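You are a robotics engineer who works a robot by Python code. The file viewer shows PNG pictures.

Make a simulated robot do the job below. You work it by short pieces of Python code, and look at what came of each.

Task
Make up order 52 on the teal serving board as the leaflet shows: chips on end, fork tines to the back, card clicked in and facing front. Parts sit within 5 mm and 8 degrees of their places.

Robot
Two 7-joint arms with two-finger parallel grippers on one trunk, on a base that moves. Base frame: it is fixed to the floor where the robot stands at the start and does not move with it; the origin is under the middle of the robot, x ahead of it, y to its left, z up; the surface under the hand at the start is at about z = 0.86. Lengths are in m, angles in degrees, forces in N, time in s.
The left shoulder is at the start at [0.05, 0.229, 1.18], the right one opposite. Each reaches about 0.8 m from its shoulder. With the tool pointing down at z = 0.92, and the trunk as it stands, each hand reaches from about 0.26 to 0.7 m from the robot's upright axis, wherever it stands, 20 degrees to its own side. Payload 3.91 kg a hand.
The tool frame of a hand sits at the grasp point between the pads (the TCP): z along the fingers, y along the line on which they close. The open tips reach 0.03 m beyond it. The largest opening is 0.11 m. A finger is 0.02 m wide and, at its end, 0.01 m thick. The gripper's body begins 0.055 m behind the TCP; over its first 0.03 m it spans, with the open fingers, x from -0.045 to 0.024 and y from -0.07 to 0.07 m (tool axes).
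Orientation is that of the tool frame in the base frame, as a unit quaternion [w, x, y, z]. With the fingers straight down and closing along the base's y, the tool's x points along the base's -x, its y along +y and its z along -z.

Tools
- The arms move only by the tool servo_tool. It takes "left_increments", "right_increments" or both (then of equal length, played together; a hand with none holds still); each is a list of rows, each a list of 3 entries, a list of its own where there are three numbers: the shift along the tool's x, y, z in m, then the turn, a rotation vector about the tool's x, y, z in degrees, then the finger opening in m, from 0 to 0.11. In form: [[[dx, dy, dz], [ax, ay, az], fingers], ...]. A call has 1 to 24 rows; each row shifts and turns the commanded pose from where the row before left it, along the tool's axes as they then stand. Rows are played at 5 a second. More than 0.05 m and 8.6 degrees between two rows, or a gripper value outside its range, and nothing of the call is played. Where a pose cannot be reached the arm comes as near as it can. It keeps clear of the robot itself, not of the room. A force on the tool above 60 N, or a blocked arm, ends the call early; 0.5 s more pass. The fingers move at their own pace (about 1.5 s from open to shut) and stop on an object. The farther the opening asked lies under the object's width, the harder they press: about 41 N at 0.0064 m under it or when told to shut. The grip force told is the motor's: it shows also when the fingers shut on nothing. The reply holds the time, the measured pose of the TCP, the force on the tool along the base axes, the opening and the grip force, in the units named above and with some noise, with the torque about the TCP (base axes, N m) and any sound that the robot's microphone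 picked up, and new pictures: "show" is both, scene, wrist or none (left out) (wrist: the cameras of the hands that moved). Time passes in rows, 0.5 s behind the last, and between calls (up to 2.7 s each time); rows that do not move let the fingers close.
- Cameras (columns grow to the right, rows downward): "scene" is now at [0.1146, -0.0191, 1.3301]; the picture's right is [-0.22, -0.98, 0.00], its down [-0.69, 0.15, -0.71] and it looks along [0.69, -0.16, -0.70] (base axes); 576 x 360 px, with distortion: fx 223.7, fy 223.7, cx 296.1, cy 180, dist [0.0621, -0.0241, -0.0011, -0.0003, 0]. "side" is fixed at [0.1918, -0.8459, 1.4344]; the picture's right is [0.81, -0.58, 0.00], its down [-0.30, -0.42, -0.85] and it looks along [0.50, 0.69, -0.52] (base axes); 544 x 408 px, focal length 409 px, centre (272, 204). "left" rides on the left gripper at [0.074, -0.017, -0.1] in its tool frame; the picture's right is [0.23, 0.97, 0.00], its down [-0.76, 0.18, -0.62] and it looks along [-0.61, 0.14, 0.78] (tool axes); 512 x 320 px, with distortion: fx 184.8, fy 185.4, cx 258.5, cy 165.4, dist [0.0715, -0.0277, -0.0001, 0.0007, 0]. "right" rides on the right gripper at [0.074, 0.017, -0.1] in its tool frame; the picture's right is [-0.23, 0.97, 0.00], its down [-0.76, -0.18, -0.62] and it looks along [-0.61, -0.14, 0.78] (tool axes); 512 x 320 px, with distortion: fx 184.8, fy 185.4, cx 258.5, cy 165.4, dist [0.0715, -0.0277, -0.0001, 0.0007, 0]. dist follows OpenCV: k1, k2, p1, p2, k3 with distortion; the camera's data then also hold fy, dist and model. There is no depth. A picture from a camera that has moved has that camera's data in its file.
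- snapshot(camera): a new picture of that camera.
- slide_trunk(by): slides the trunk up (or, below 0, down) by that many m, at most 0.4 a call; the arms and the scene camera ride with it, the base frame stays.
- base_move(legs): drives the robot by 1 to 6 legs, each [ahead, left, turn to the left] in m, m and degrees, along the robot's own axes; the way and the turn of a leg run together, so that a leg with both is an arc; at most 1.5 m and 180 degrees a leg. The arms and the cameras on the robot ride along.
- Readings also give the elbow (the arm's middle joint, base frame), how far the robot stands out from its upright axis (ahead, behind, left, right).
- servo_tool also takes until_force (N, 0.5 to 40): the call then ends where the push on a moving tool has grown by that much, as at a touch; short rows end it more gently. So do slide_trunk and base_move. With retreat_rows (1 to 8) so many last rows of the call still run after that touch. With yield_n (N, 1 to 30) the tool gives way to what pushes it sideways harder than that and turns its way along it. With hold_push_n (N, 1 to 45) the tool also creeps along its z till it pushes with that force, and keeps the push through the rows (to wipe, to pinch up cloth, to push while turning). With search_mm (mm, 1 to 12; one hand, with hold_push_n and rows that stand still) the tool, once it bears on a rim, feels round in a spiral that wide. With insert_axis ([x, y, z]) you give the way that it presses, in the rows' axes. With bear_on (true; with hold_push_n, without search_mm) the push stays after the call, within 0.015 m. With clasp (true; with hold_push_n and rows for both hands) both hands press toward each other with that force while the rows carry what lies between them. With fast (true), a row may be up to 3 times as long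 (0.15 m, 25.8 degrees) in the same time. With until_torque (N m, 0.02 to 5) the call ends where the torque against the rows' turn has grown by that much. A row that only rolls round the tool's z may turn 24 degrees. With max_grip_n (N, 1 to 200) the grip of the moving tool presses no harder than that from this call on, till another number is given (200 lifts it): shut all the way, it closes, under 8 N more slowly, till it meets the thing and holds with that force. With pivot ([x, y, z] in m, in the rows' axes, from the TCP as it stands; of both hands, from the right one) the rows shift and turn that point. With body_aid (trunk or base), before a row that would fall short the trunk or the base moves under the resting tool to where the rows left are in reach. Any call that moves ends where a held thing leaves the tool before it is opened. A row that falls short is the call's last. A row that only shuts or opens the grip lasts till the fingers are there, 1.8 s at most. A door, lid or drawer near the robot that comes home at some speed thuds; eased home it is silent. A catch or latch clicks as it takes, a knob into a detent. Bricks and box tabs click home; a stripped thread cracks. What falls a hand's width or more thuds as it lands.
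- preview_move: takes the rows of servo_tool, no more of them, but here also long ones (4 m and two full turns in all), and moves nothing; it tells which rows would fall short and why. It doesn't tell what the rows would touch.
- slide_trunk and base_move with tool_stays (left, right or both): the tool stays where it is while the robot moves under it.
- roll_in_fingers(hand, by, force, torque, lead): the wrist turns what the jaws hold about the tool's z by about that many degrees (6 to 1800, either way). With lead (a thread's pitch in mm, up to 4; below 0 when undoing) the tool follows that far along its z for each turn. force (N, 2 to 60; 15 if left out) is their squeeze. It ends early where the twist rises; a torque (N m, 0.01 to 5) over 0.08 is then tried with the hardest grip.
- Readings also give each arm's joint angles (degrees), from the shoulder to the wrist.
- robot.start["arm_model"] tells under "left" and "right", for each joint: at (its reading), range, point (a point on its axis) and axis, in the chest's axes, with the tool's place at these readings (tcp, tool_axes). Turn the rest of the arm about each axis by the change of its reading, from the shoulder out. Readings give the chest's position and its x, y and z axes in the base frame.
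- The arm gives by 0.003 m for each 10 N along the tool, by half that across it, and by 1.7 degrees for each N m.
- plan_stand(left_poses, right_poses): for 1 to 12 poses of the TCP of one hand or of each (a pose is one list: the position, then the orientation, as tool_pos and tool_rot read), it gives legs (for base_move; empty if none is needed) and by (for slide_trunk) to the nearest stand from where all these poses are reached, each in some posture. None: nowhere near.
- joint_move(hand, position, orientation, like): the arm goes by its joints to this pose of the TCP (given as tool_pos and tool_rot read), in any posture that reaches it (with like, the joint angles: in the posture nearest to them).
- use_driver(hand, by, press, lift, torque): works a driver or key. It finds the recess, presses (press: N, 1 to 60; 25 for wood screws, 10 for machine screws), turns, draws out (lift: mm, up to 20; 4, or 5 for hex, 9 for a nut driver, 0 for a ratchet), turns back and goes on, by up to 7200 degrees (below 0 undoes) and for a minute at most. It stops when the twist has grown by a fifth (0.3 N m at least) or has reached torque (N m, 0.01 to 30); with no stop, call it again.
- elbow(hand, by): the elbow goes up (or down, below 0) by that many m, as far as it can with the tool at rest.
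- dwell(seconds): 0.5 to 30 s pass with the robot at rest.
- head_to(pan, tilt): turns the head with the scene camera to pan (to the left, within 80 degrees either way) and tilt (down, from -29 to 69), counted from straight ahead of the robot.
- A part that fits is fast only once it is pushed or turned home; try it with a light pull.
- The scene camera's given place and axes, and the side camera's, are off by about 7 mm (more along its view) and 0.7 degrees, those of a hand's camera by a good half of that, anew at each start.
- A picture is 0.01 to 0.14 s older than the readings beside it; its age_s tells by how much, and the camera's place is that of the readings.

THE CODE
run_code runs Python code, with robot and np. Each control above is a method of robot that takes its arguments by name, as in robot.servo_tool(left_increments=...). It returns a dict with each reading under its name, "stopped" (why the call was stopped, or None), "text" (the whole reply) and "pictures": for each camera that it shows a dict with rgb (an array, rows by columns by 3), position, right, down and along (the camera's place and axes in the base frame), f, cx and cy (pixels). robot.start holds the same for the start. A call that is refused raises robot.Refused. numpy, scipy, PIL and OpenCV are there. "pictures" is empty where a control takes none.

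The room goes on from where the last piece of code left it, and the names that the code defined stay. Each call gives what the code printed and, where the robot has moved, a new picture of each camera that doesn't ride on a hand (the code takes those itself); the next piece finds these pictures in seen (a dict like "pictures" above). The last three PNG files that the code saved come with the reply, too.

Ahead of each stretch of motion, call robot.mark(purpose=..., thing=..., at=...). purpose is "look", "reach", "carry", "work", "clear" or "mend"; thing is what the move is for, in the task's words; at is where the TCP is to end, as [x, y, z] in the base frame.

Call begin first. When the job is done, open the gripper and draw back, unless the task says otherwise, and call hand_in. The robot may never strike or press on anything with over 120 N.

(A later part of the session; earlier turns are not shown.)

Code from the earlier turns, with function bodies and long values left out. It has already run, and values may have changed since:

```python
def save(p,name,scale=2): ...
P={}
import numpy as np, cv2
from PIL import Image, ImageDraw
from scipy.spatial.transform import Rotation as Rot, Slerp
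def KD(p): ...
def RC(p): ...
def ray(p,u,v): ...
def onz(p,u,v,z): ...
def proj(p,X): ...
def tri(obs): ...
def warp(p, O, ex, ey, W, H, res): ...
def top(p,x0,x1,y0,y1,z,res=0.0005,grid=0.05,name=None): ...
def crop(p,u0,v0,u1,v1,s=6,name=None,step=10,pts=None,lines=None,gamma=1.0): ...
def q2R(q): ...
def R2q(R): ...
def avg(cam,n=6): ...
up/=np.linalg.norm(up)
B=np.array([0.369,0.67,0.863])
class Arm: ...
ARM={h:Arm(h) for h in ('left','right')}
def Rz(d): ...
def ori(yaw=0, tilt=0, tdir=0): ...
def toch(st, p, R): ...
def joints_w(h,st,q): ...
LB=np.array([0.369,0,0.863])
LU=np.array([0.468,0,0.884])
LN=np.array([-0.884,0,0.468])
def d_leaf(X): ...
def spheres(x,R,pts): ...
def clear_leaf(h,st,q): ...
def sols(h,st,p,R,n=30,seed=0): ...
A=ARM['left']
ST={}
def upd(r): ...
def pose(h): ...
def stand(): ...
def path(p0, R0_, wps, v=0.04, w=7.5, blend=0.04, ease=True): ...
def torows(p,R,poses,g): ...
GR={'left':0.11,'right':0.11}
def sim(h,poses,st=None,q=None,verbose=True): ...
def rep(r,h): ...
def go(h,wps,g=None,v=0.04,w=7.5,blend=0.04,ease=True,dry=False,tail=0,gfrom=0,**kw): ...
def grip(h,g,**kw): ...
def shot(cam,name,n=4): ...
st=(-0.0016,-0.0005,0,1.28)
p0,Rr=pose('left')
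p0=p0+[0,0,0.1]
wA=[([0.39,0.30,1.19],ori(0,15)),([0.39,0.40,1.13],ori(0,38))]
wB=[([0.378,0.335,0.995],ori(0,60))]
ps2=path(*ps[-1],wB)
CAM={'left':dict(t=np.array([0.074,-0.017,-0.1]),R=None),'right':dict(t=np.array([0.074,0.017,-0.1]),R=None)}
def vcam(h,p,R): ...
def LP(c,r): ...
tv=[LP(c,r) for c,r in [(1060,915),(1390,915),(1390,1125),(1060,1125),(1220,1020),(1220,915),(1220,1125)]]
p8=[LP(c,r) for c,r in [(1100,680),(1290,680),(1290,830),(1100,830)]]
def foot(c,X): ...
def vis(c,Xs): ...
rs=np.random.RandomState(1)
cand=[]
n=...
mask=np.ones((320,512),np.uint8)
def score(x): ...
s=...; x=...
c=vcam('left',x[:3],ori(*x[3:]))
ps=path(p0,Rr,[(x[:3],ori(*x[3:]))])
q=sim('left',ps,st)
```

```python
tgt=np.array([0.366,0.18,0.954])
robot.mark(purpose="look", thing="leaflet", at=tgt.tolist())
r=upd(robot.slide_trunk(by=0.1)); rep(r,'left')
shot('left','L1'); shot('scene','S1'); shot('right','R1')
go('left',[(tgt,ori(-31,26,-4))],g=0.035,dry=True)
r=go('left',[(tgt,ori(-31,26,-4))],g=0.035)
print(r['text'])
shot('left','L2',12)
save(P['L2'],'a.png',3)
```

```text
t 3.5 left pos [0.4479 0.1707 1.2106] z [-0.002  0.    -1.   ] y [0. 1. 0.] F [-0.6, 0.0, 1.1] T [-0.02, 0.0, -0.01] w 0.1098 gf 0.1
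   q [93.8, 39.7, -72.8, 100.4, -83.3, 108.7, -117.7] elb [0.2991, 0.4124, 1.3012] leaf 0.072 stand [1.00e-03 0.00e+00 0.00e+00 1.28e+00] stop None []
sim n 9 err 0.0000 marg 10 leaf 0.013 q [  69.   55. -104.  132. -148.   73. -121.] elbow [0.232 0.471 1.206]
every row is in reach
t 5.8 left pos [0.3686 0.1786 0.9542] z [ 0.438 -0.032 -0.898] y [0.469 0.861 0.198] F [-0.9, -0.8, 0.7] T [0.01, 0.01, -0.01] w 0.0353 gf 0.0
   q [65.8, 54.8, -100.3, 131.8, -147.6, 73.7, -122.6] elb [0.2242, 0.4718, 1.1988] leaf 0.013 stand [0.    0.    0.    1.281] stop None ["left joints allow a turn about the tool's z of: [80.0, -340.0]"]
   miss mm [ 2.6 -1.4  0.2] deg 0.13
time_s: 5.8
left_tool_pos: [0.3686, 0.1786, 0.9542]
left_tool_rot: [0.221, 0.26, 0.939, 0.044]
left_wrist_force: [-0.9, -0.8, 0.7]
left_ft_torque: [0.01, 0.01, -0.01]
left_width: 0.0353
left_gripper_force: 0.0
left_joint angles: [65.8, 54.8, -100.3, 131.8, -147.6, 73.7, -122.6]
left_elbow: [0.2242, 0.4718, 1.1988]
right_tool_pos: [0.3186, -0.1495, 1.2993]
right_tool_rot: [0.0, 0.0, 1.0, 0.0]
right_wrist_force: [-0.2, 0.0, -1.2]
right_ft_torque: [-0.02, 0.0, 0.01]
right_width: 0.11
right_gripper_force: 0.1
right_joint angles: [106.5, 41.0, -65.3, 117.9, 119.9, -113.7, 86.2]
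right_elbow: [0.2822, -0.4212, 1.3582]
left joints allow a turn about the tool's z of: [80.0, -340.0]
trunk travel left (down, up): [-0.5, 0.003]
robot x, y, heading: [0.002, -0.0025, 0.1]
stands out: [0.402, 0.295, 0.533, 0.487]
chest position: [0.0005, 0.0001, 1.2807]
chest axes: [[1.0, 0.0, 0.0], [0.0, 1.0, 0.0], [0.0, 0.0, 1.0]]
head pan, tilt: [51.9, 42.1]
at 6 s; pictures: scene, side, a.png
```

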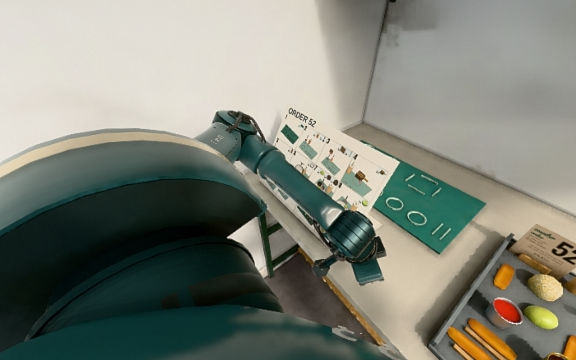

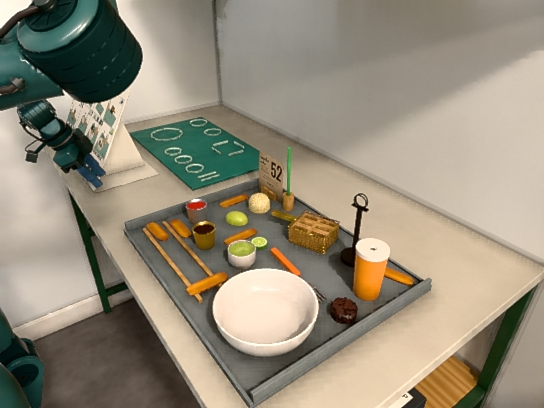

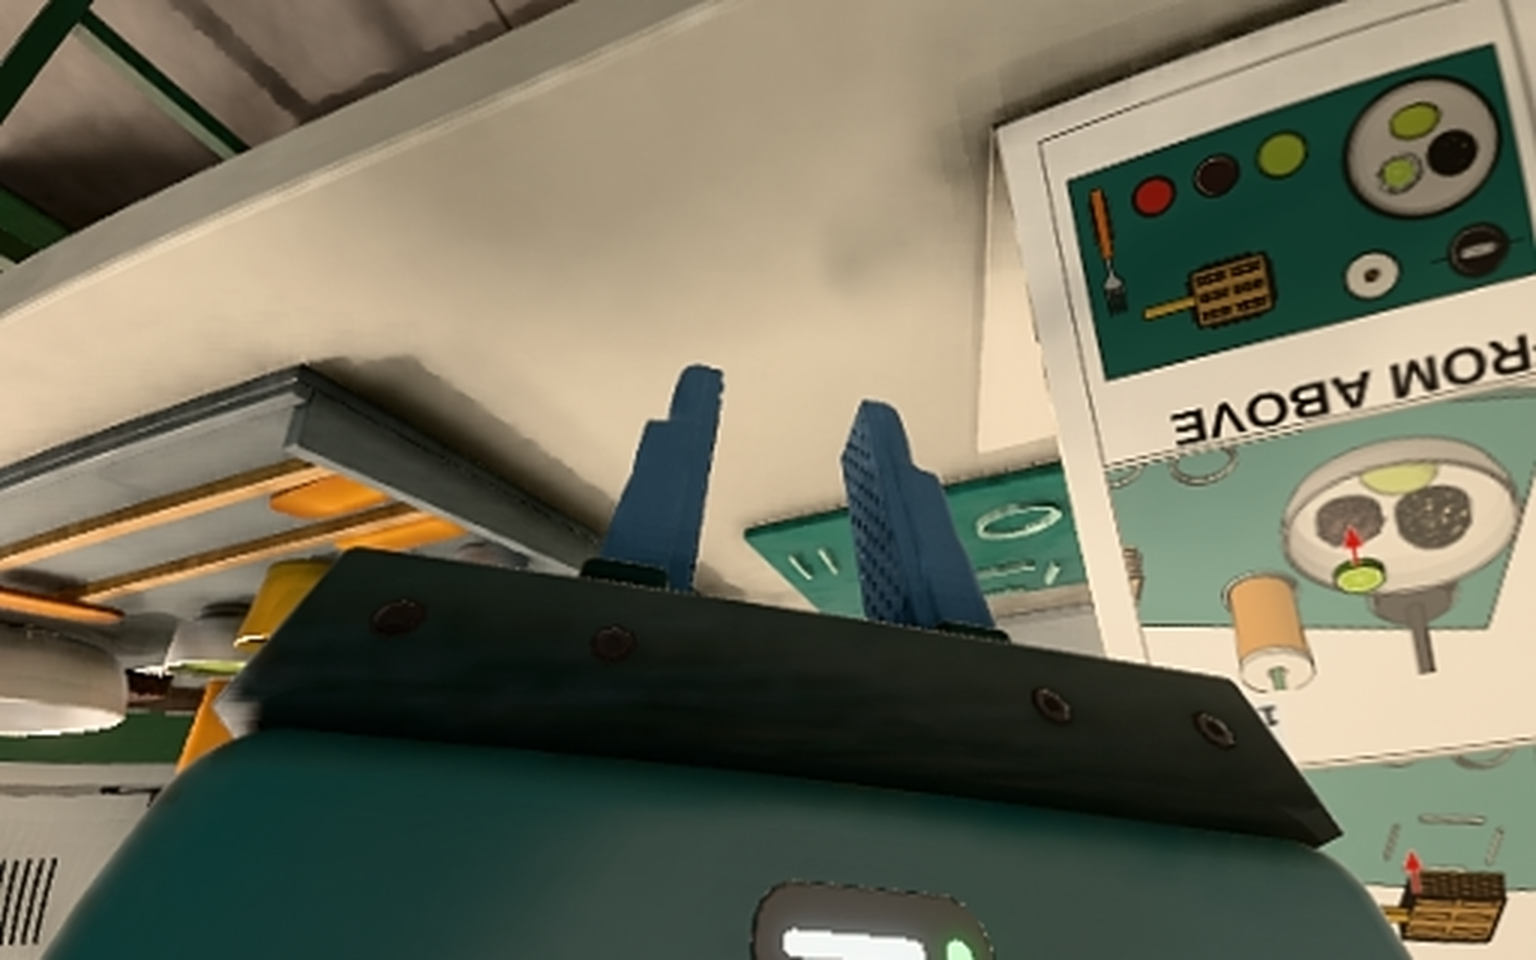

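```python
shot('scene','S2',8); shot('side','side2',10)
r=robot.snapshot(camera='left'); print(r.keys())
crop(P['L2'],340,0,512,140,8,'a.png')
im=warp(P['L2'],LP(980,520),[0,-1,0],-LU,1300,1750,0.00011); Image.fromarray(im).save('b.png')
im=warp(P['S2'],B+up*0.35,[0,-1,0],-up,int(0.44/0.0004),int(0.36/0.0004),0.0004); Image.fromarray(im).save('c.png')
```

```text
dict_keys(['stopped', 'text', 'taken', 'pictures'])
at 6 s; pictures: a.png, b.png, c.png
```

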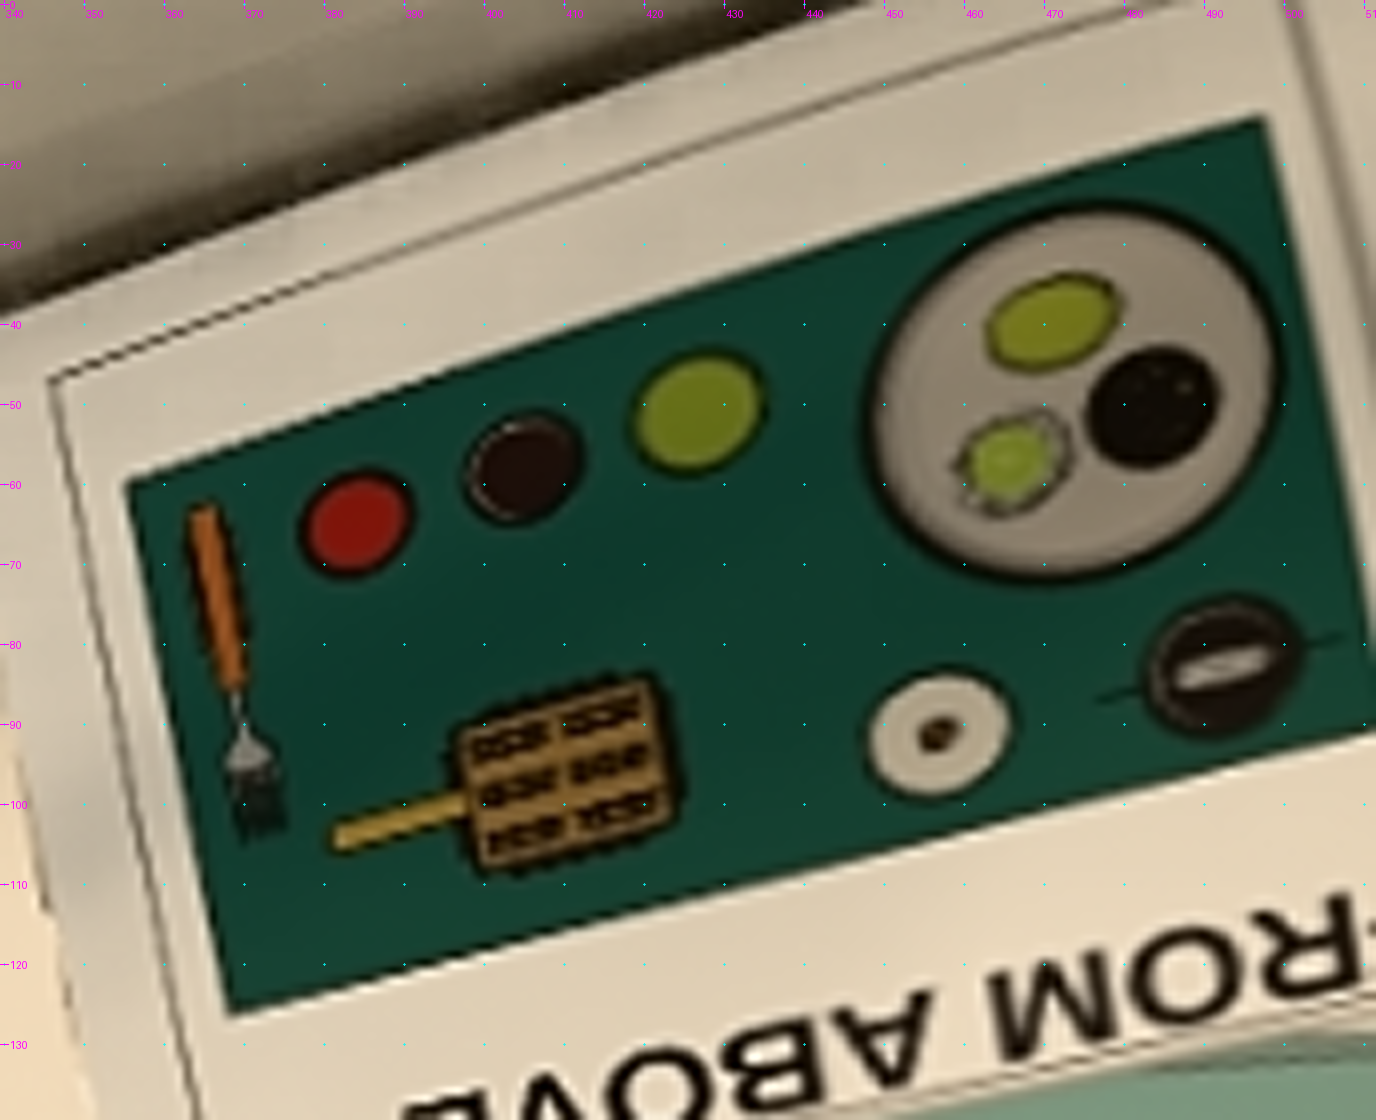

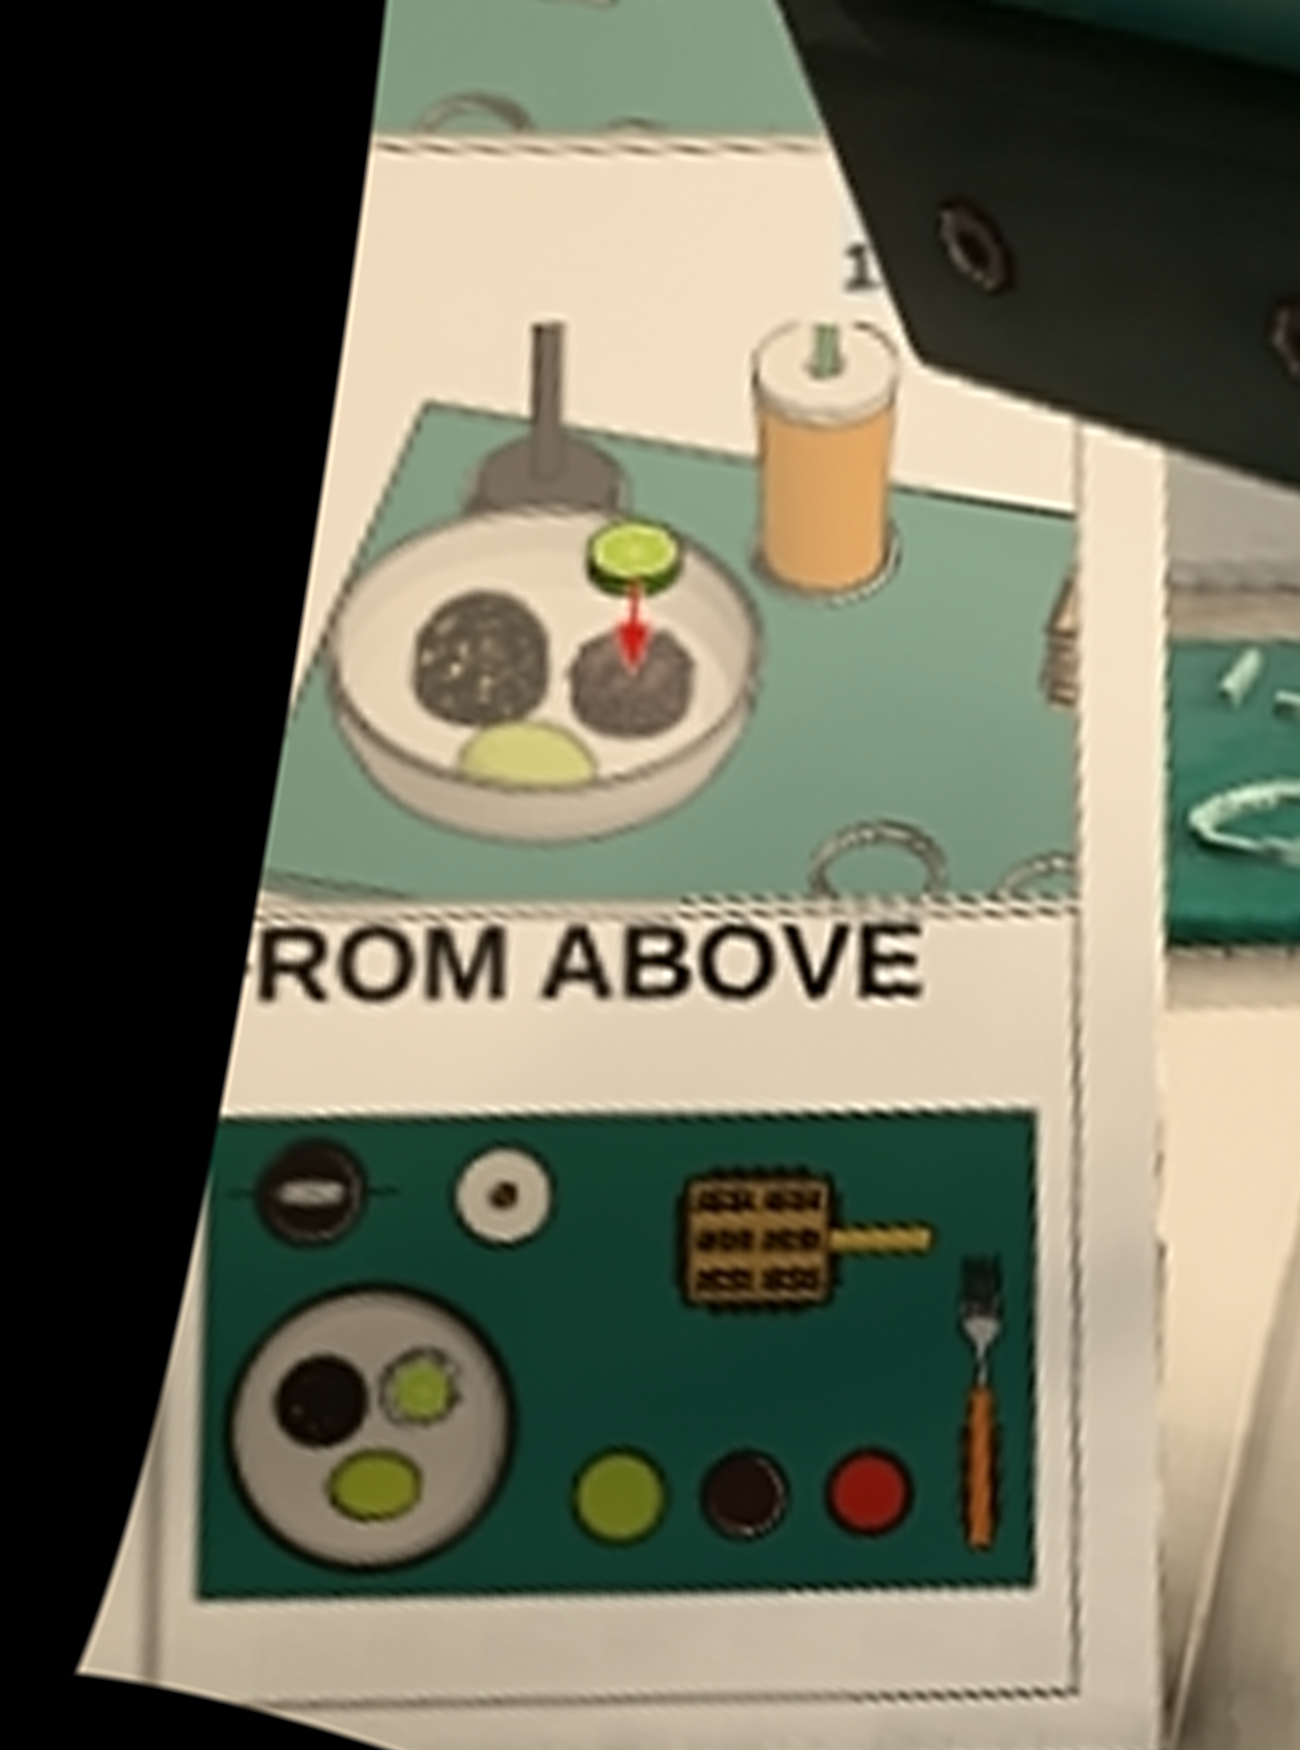

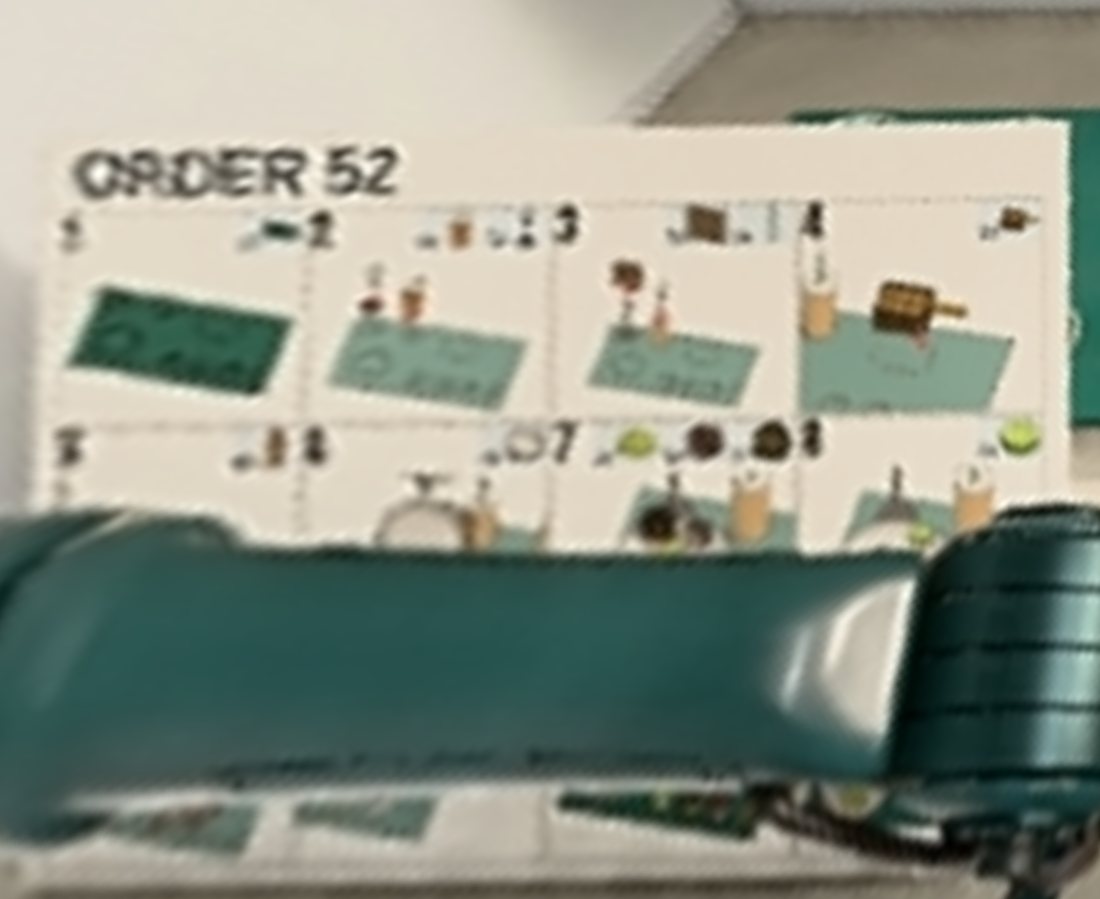

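```python
from scipy.ndimage import map_coordinates, gaussian_filter
def und(p,uv):
    K,D=KD(p); return cv2.undistortPointsIter(np.array(uv,float).reshape(-1,1,2),K,D,None,None,(3,100,1e-9))[:,0]
def dis(p,xy):
    K,D=KD(p); xy=np.array(xy,float); return cv2.projectPoints(np.c_[xy,np.ones(len(xy))],np.zeros(3),np.zeros(3),K,D)[0][:,0]
def edgeline(p,a,b,half=3,ch=None,n=40):
    g=p['rgb'].astype(float); g=g.mean(2) if ch is None else g@np.array(ch)
    xa,xb=und(p,[a,b]); pts=dis(p,[xa+(xb-xa)*t for t in np.linspace(0.05,0.95,n)])
    d=np.array(b,float)-a; d/=np.linalg.norm(d); nr=np.array([-d[1],d[0]]); out=[]
    s=np.arange(-half,half+.01,.1)
    for c in pts:
        v=map_coordinates(g,[c[1]+s*nr[1],c[0]+s*nr[0]],order=3,mode='nearest'); gr=np.abs(np.gradient(v)); w=np.clip(gr-0.5*gr.max(),0,None)
        out.append(c+nr*(w@s)/w.sum())
    xy=und(p,out); m=xy.mean(0); u,sv,vt=np.linalg.svd(xy-m); nn=vt[1]
    return np.r_[nn,-nn@m],np.std((xy-m)@nn)*p['f']
p=P['L2']
Lf,e1=edgeline(p,(355,59.5),(497,14)); Lr,e2=edgeline(p,(355,59.5),(367.8,126)); Lb,e3=edgeline(p,(367.8,126),(510,91)); Ll,e4=edgeline(p,(497.5,14),(509,75),half=2.2)
print(e1,e2,e3,e4)
def X_(a,b): c=np.cross(a,b); return c[:2]/c[2]
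cs=np.array([X_(Lb,Ll),X_(Lb,Lr),X_(Lf,Lr),X_(Lf,Ll)]); print(dis(p,cs))
# true aspect from the leaflet plane
Wd,Hd=0.535,0.305
def plan_img(Wd,Hd,res=0.0004):
    Hm=cv2.getPerspectiveTransform(np.float32([[0,0],[Wd,0],[Wd,Hd],[0,Hd]]),cs.astype(np.float32))
    jj,ii=np.meshgrid(np.arange(int(Wd/res)),np.arange(int(Hd/res)))
    xy=cv2.perspectiveTransform(np.c_[jj.ravel(),ii.ravel()].reshape(-1,1,2)*res,Hm)[:,0]
    uv=dis(p,xy).astype(np.float32)
    return cv2.remap(p['rgb'],uv[:,0].reshape(jj.shape),uv[:,1].reshape(jj.shape),cv2.INTER_CUBIC,borderMode=cv2.BORDER_REPLICATE)
pl=plan_img(Wd,Hd)
crop(pl,0,0,pl.shape[1],pl.shape[0],1,'a.png',step=50,gamma=0.6)
def onplane(p,uv,O,n):
    o,d=ray(p,*uv); return o+d*((O-o)@n)/(d@n)
C3=np.array([onplane(p,uv,LB,LN) for uv in dis(p,cs)]); print([np.linalg.norm(C3[i]-C3[(i+1)%4]).round(4) for i in range(4)])
top(P['side2'],0.55,0.95,0.0,0.72,0.868,res=0.0006,name='t1.png')
top(P['S2'],0.55,0.95,0.0,0.72,0.868,res=0.0006,name='t2.png')
```

```text
0.06148842332058817 0.10097748409729192 0.12155227525437895 0.08367714695969111
[[513.47317152  90.55786154]
 [367.92614641 126.78184241]
 [354.87750354  59.845327  ]
 [497.6395065   13.69453772]]
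[np.float64(0.0913), np.float64(0.0527), np.float64(0.0925), np.float64(0.0534)]
at 6 s; pictures: a.png, t1.png, t2.png
```

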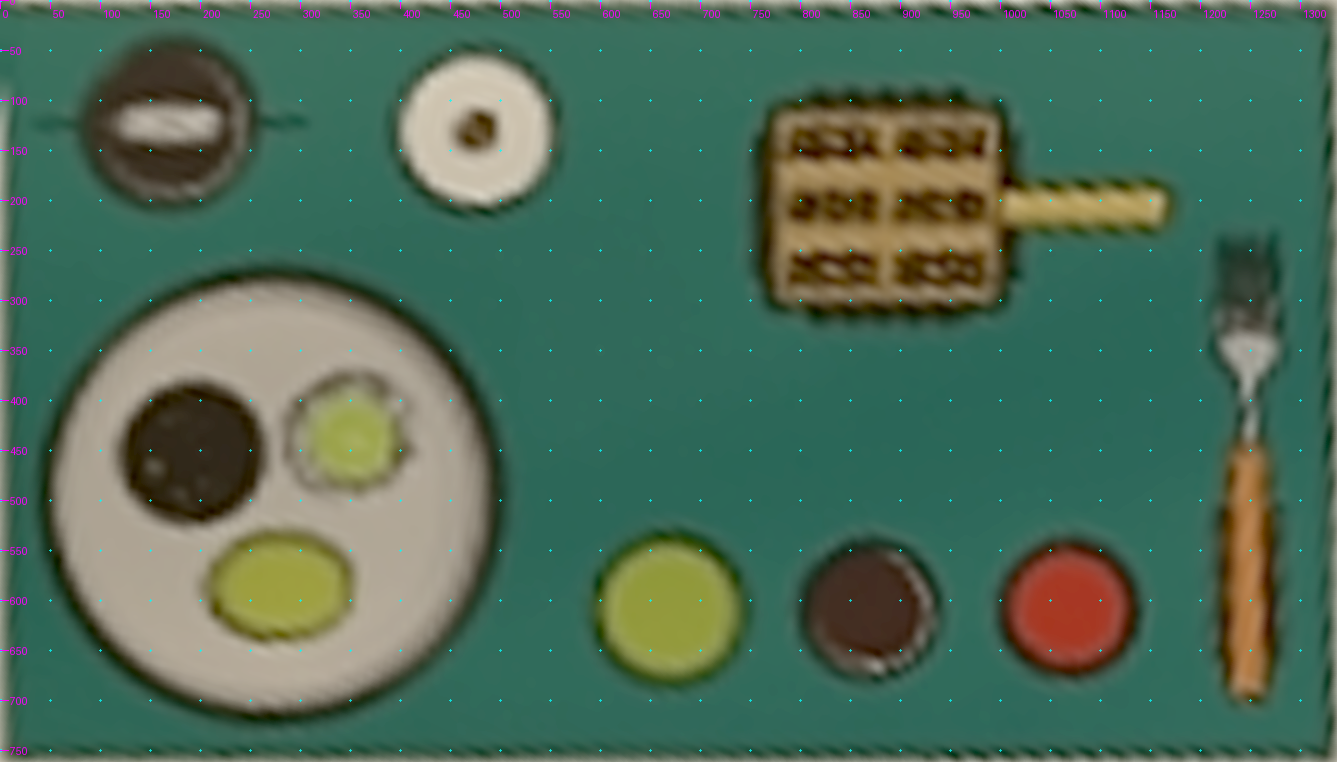

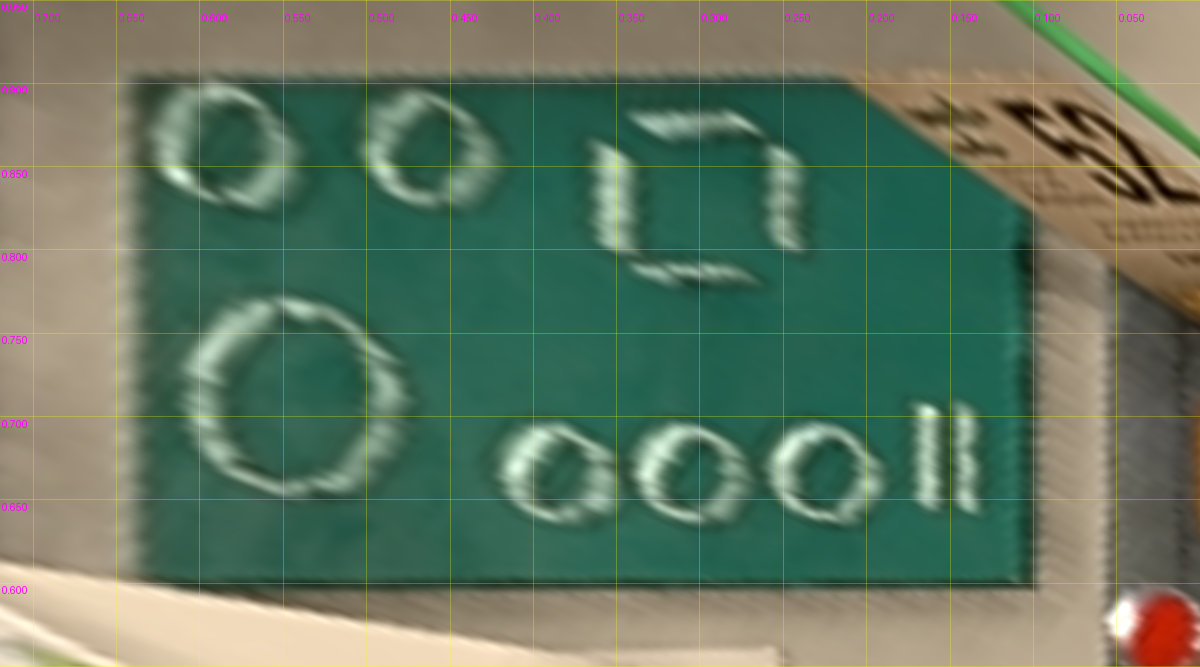

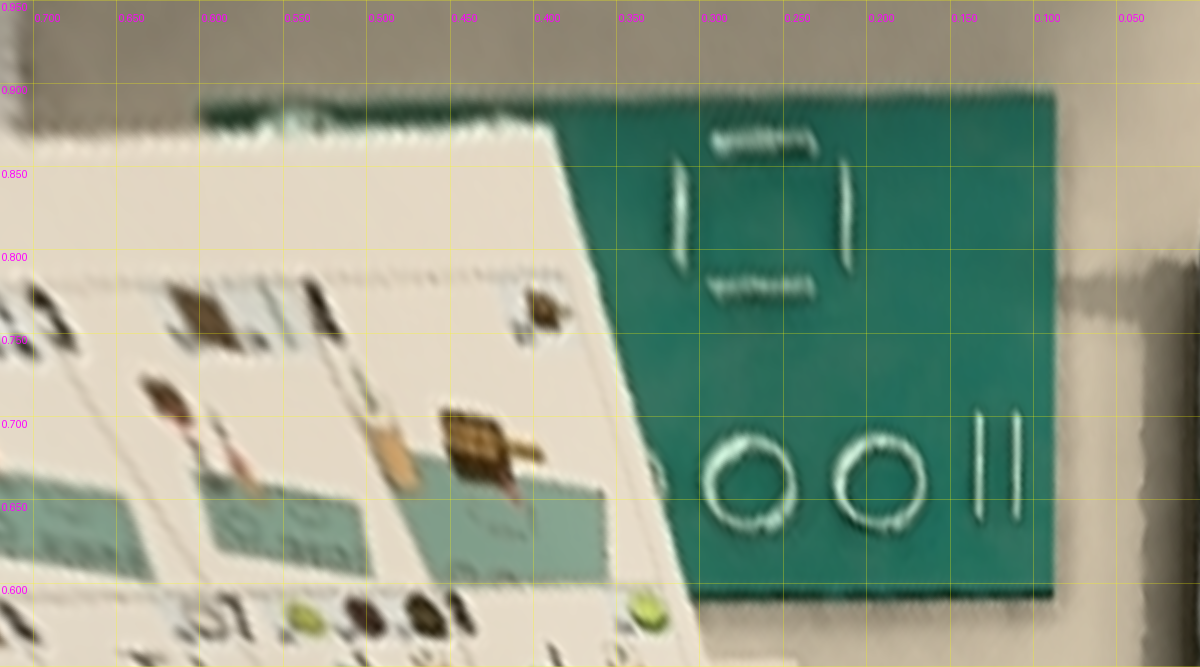

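```python
crop(P['scene'],240,85,490,260,6,'a.png')
crop(P['R1'],150,60,400,210,6,'b.png')
crop(P['L1'],0,0,512,250,3,'c.png',step=20)
```

```text
at 6 s; pictures: a.png, b.png, c.png
```

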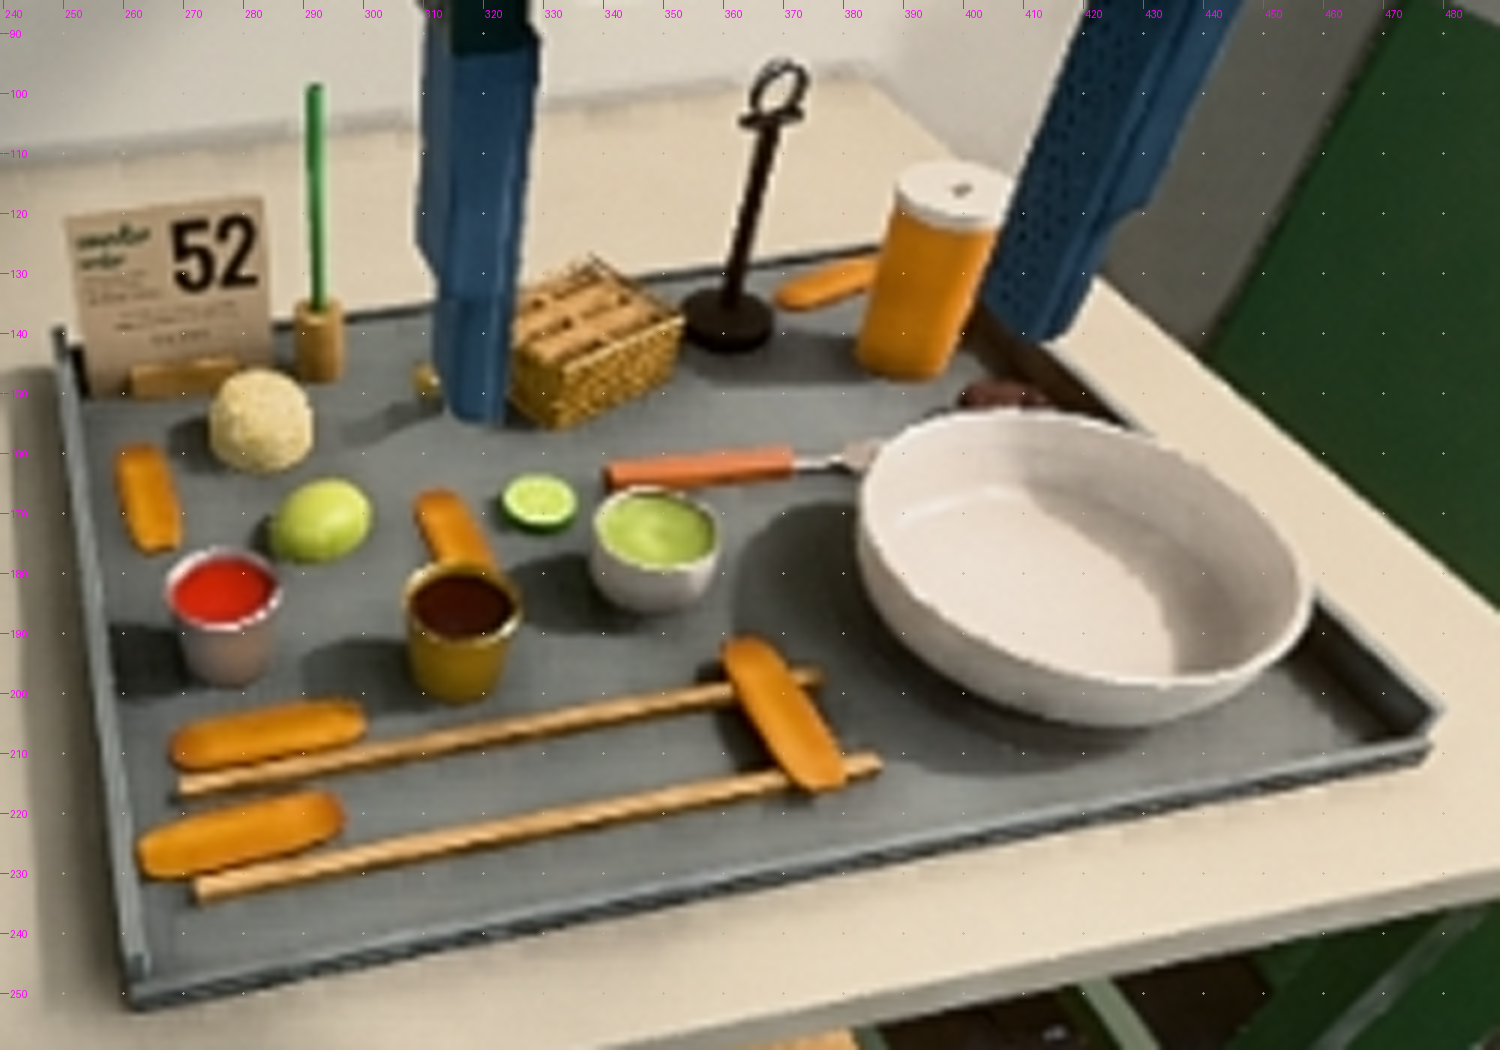

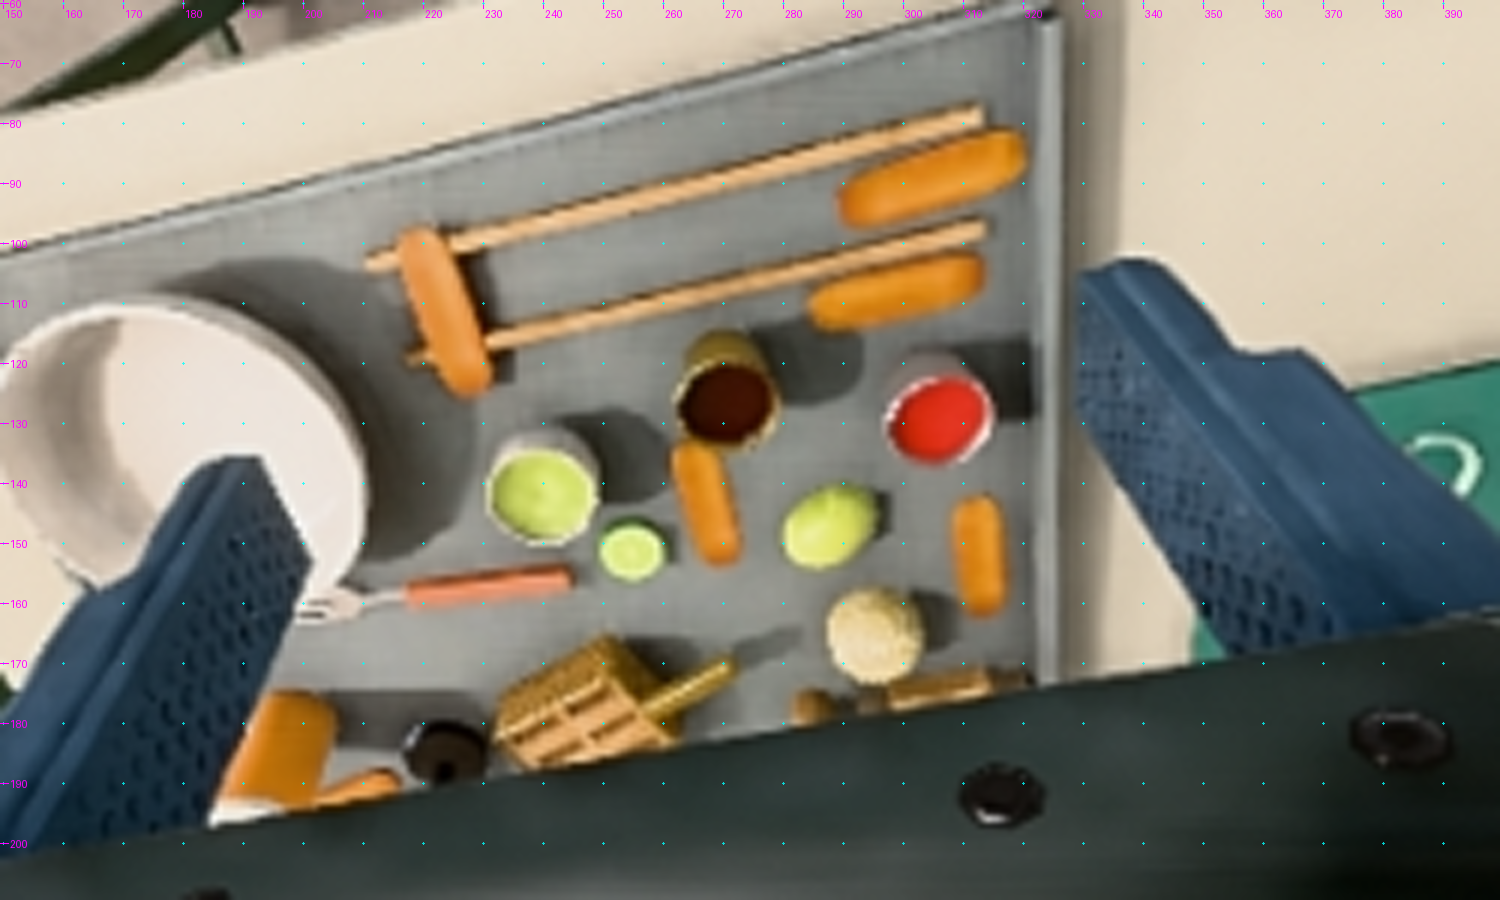

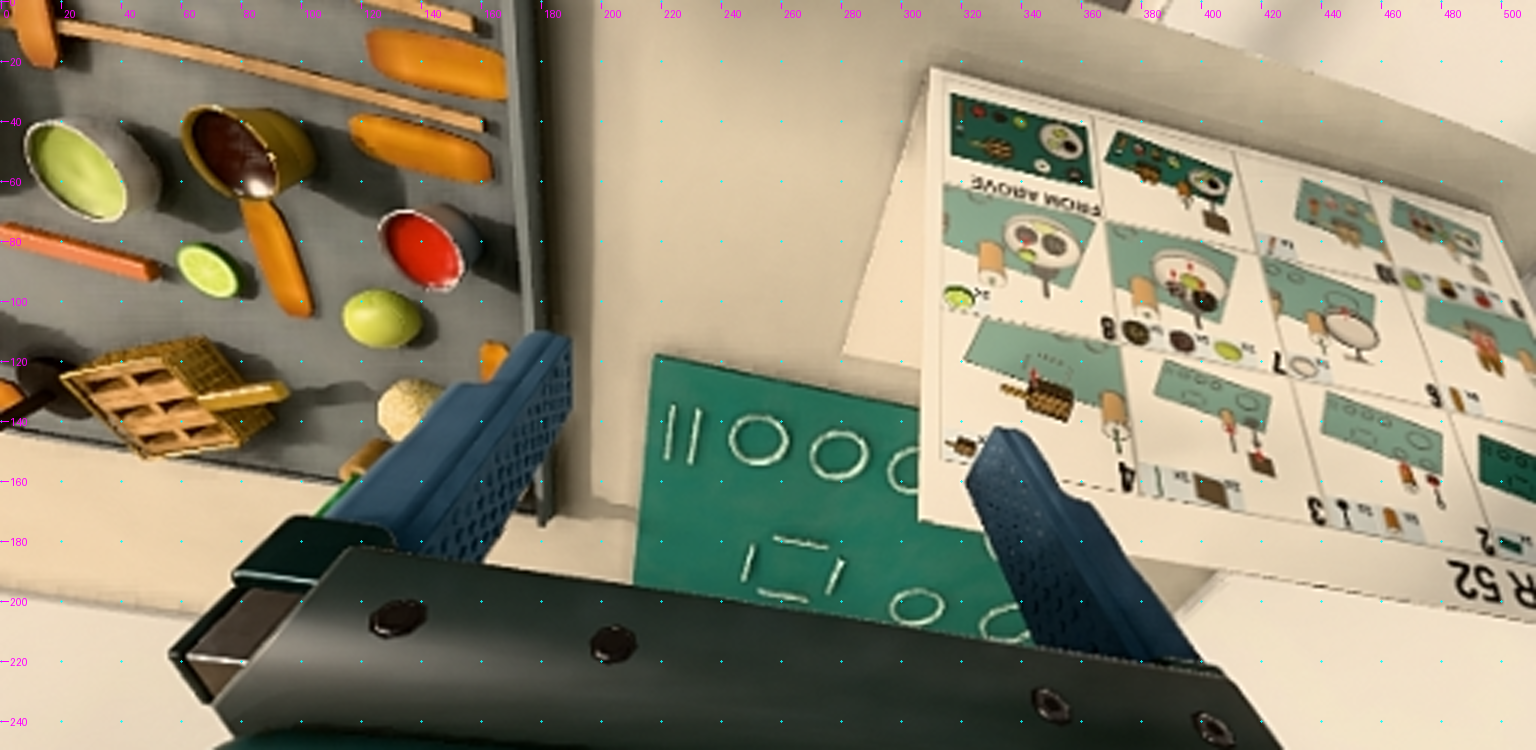

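```python
crop(P['S2'],340,110,576,360,6,'a.png')
crop(P['side2'],240,135,440,330,7,'b.png')
crop(P['right'],100,55,400,210,5,'c.png')
```

```text
at 6 s; pictures: a.png, b.png, c.png
```

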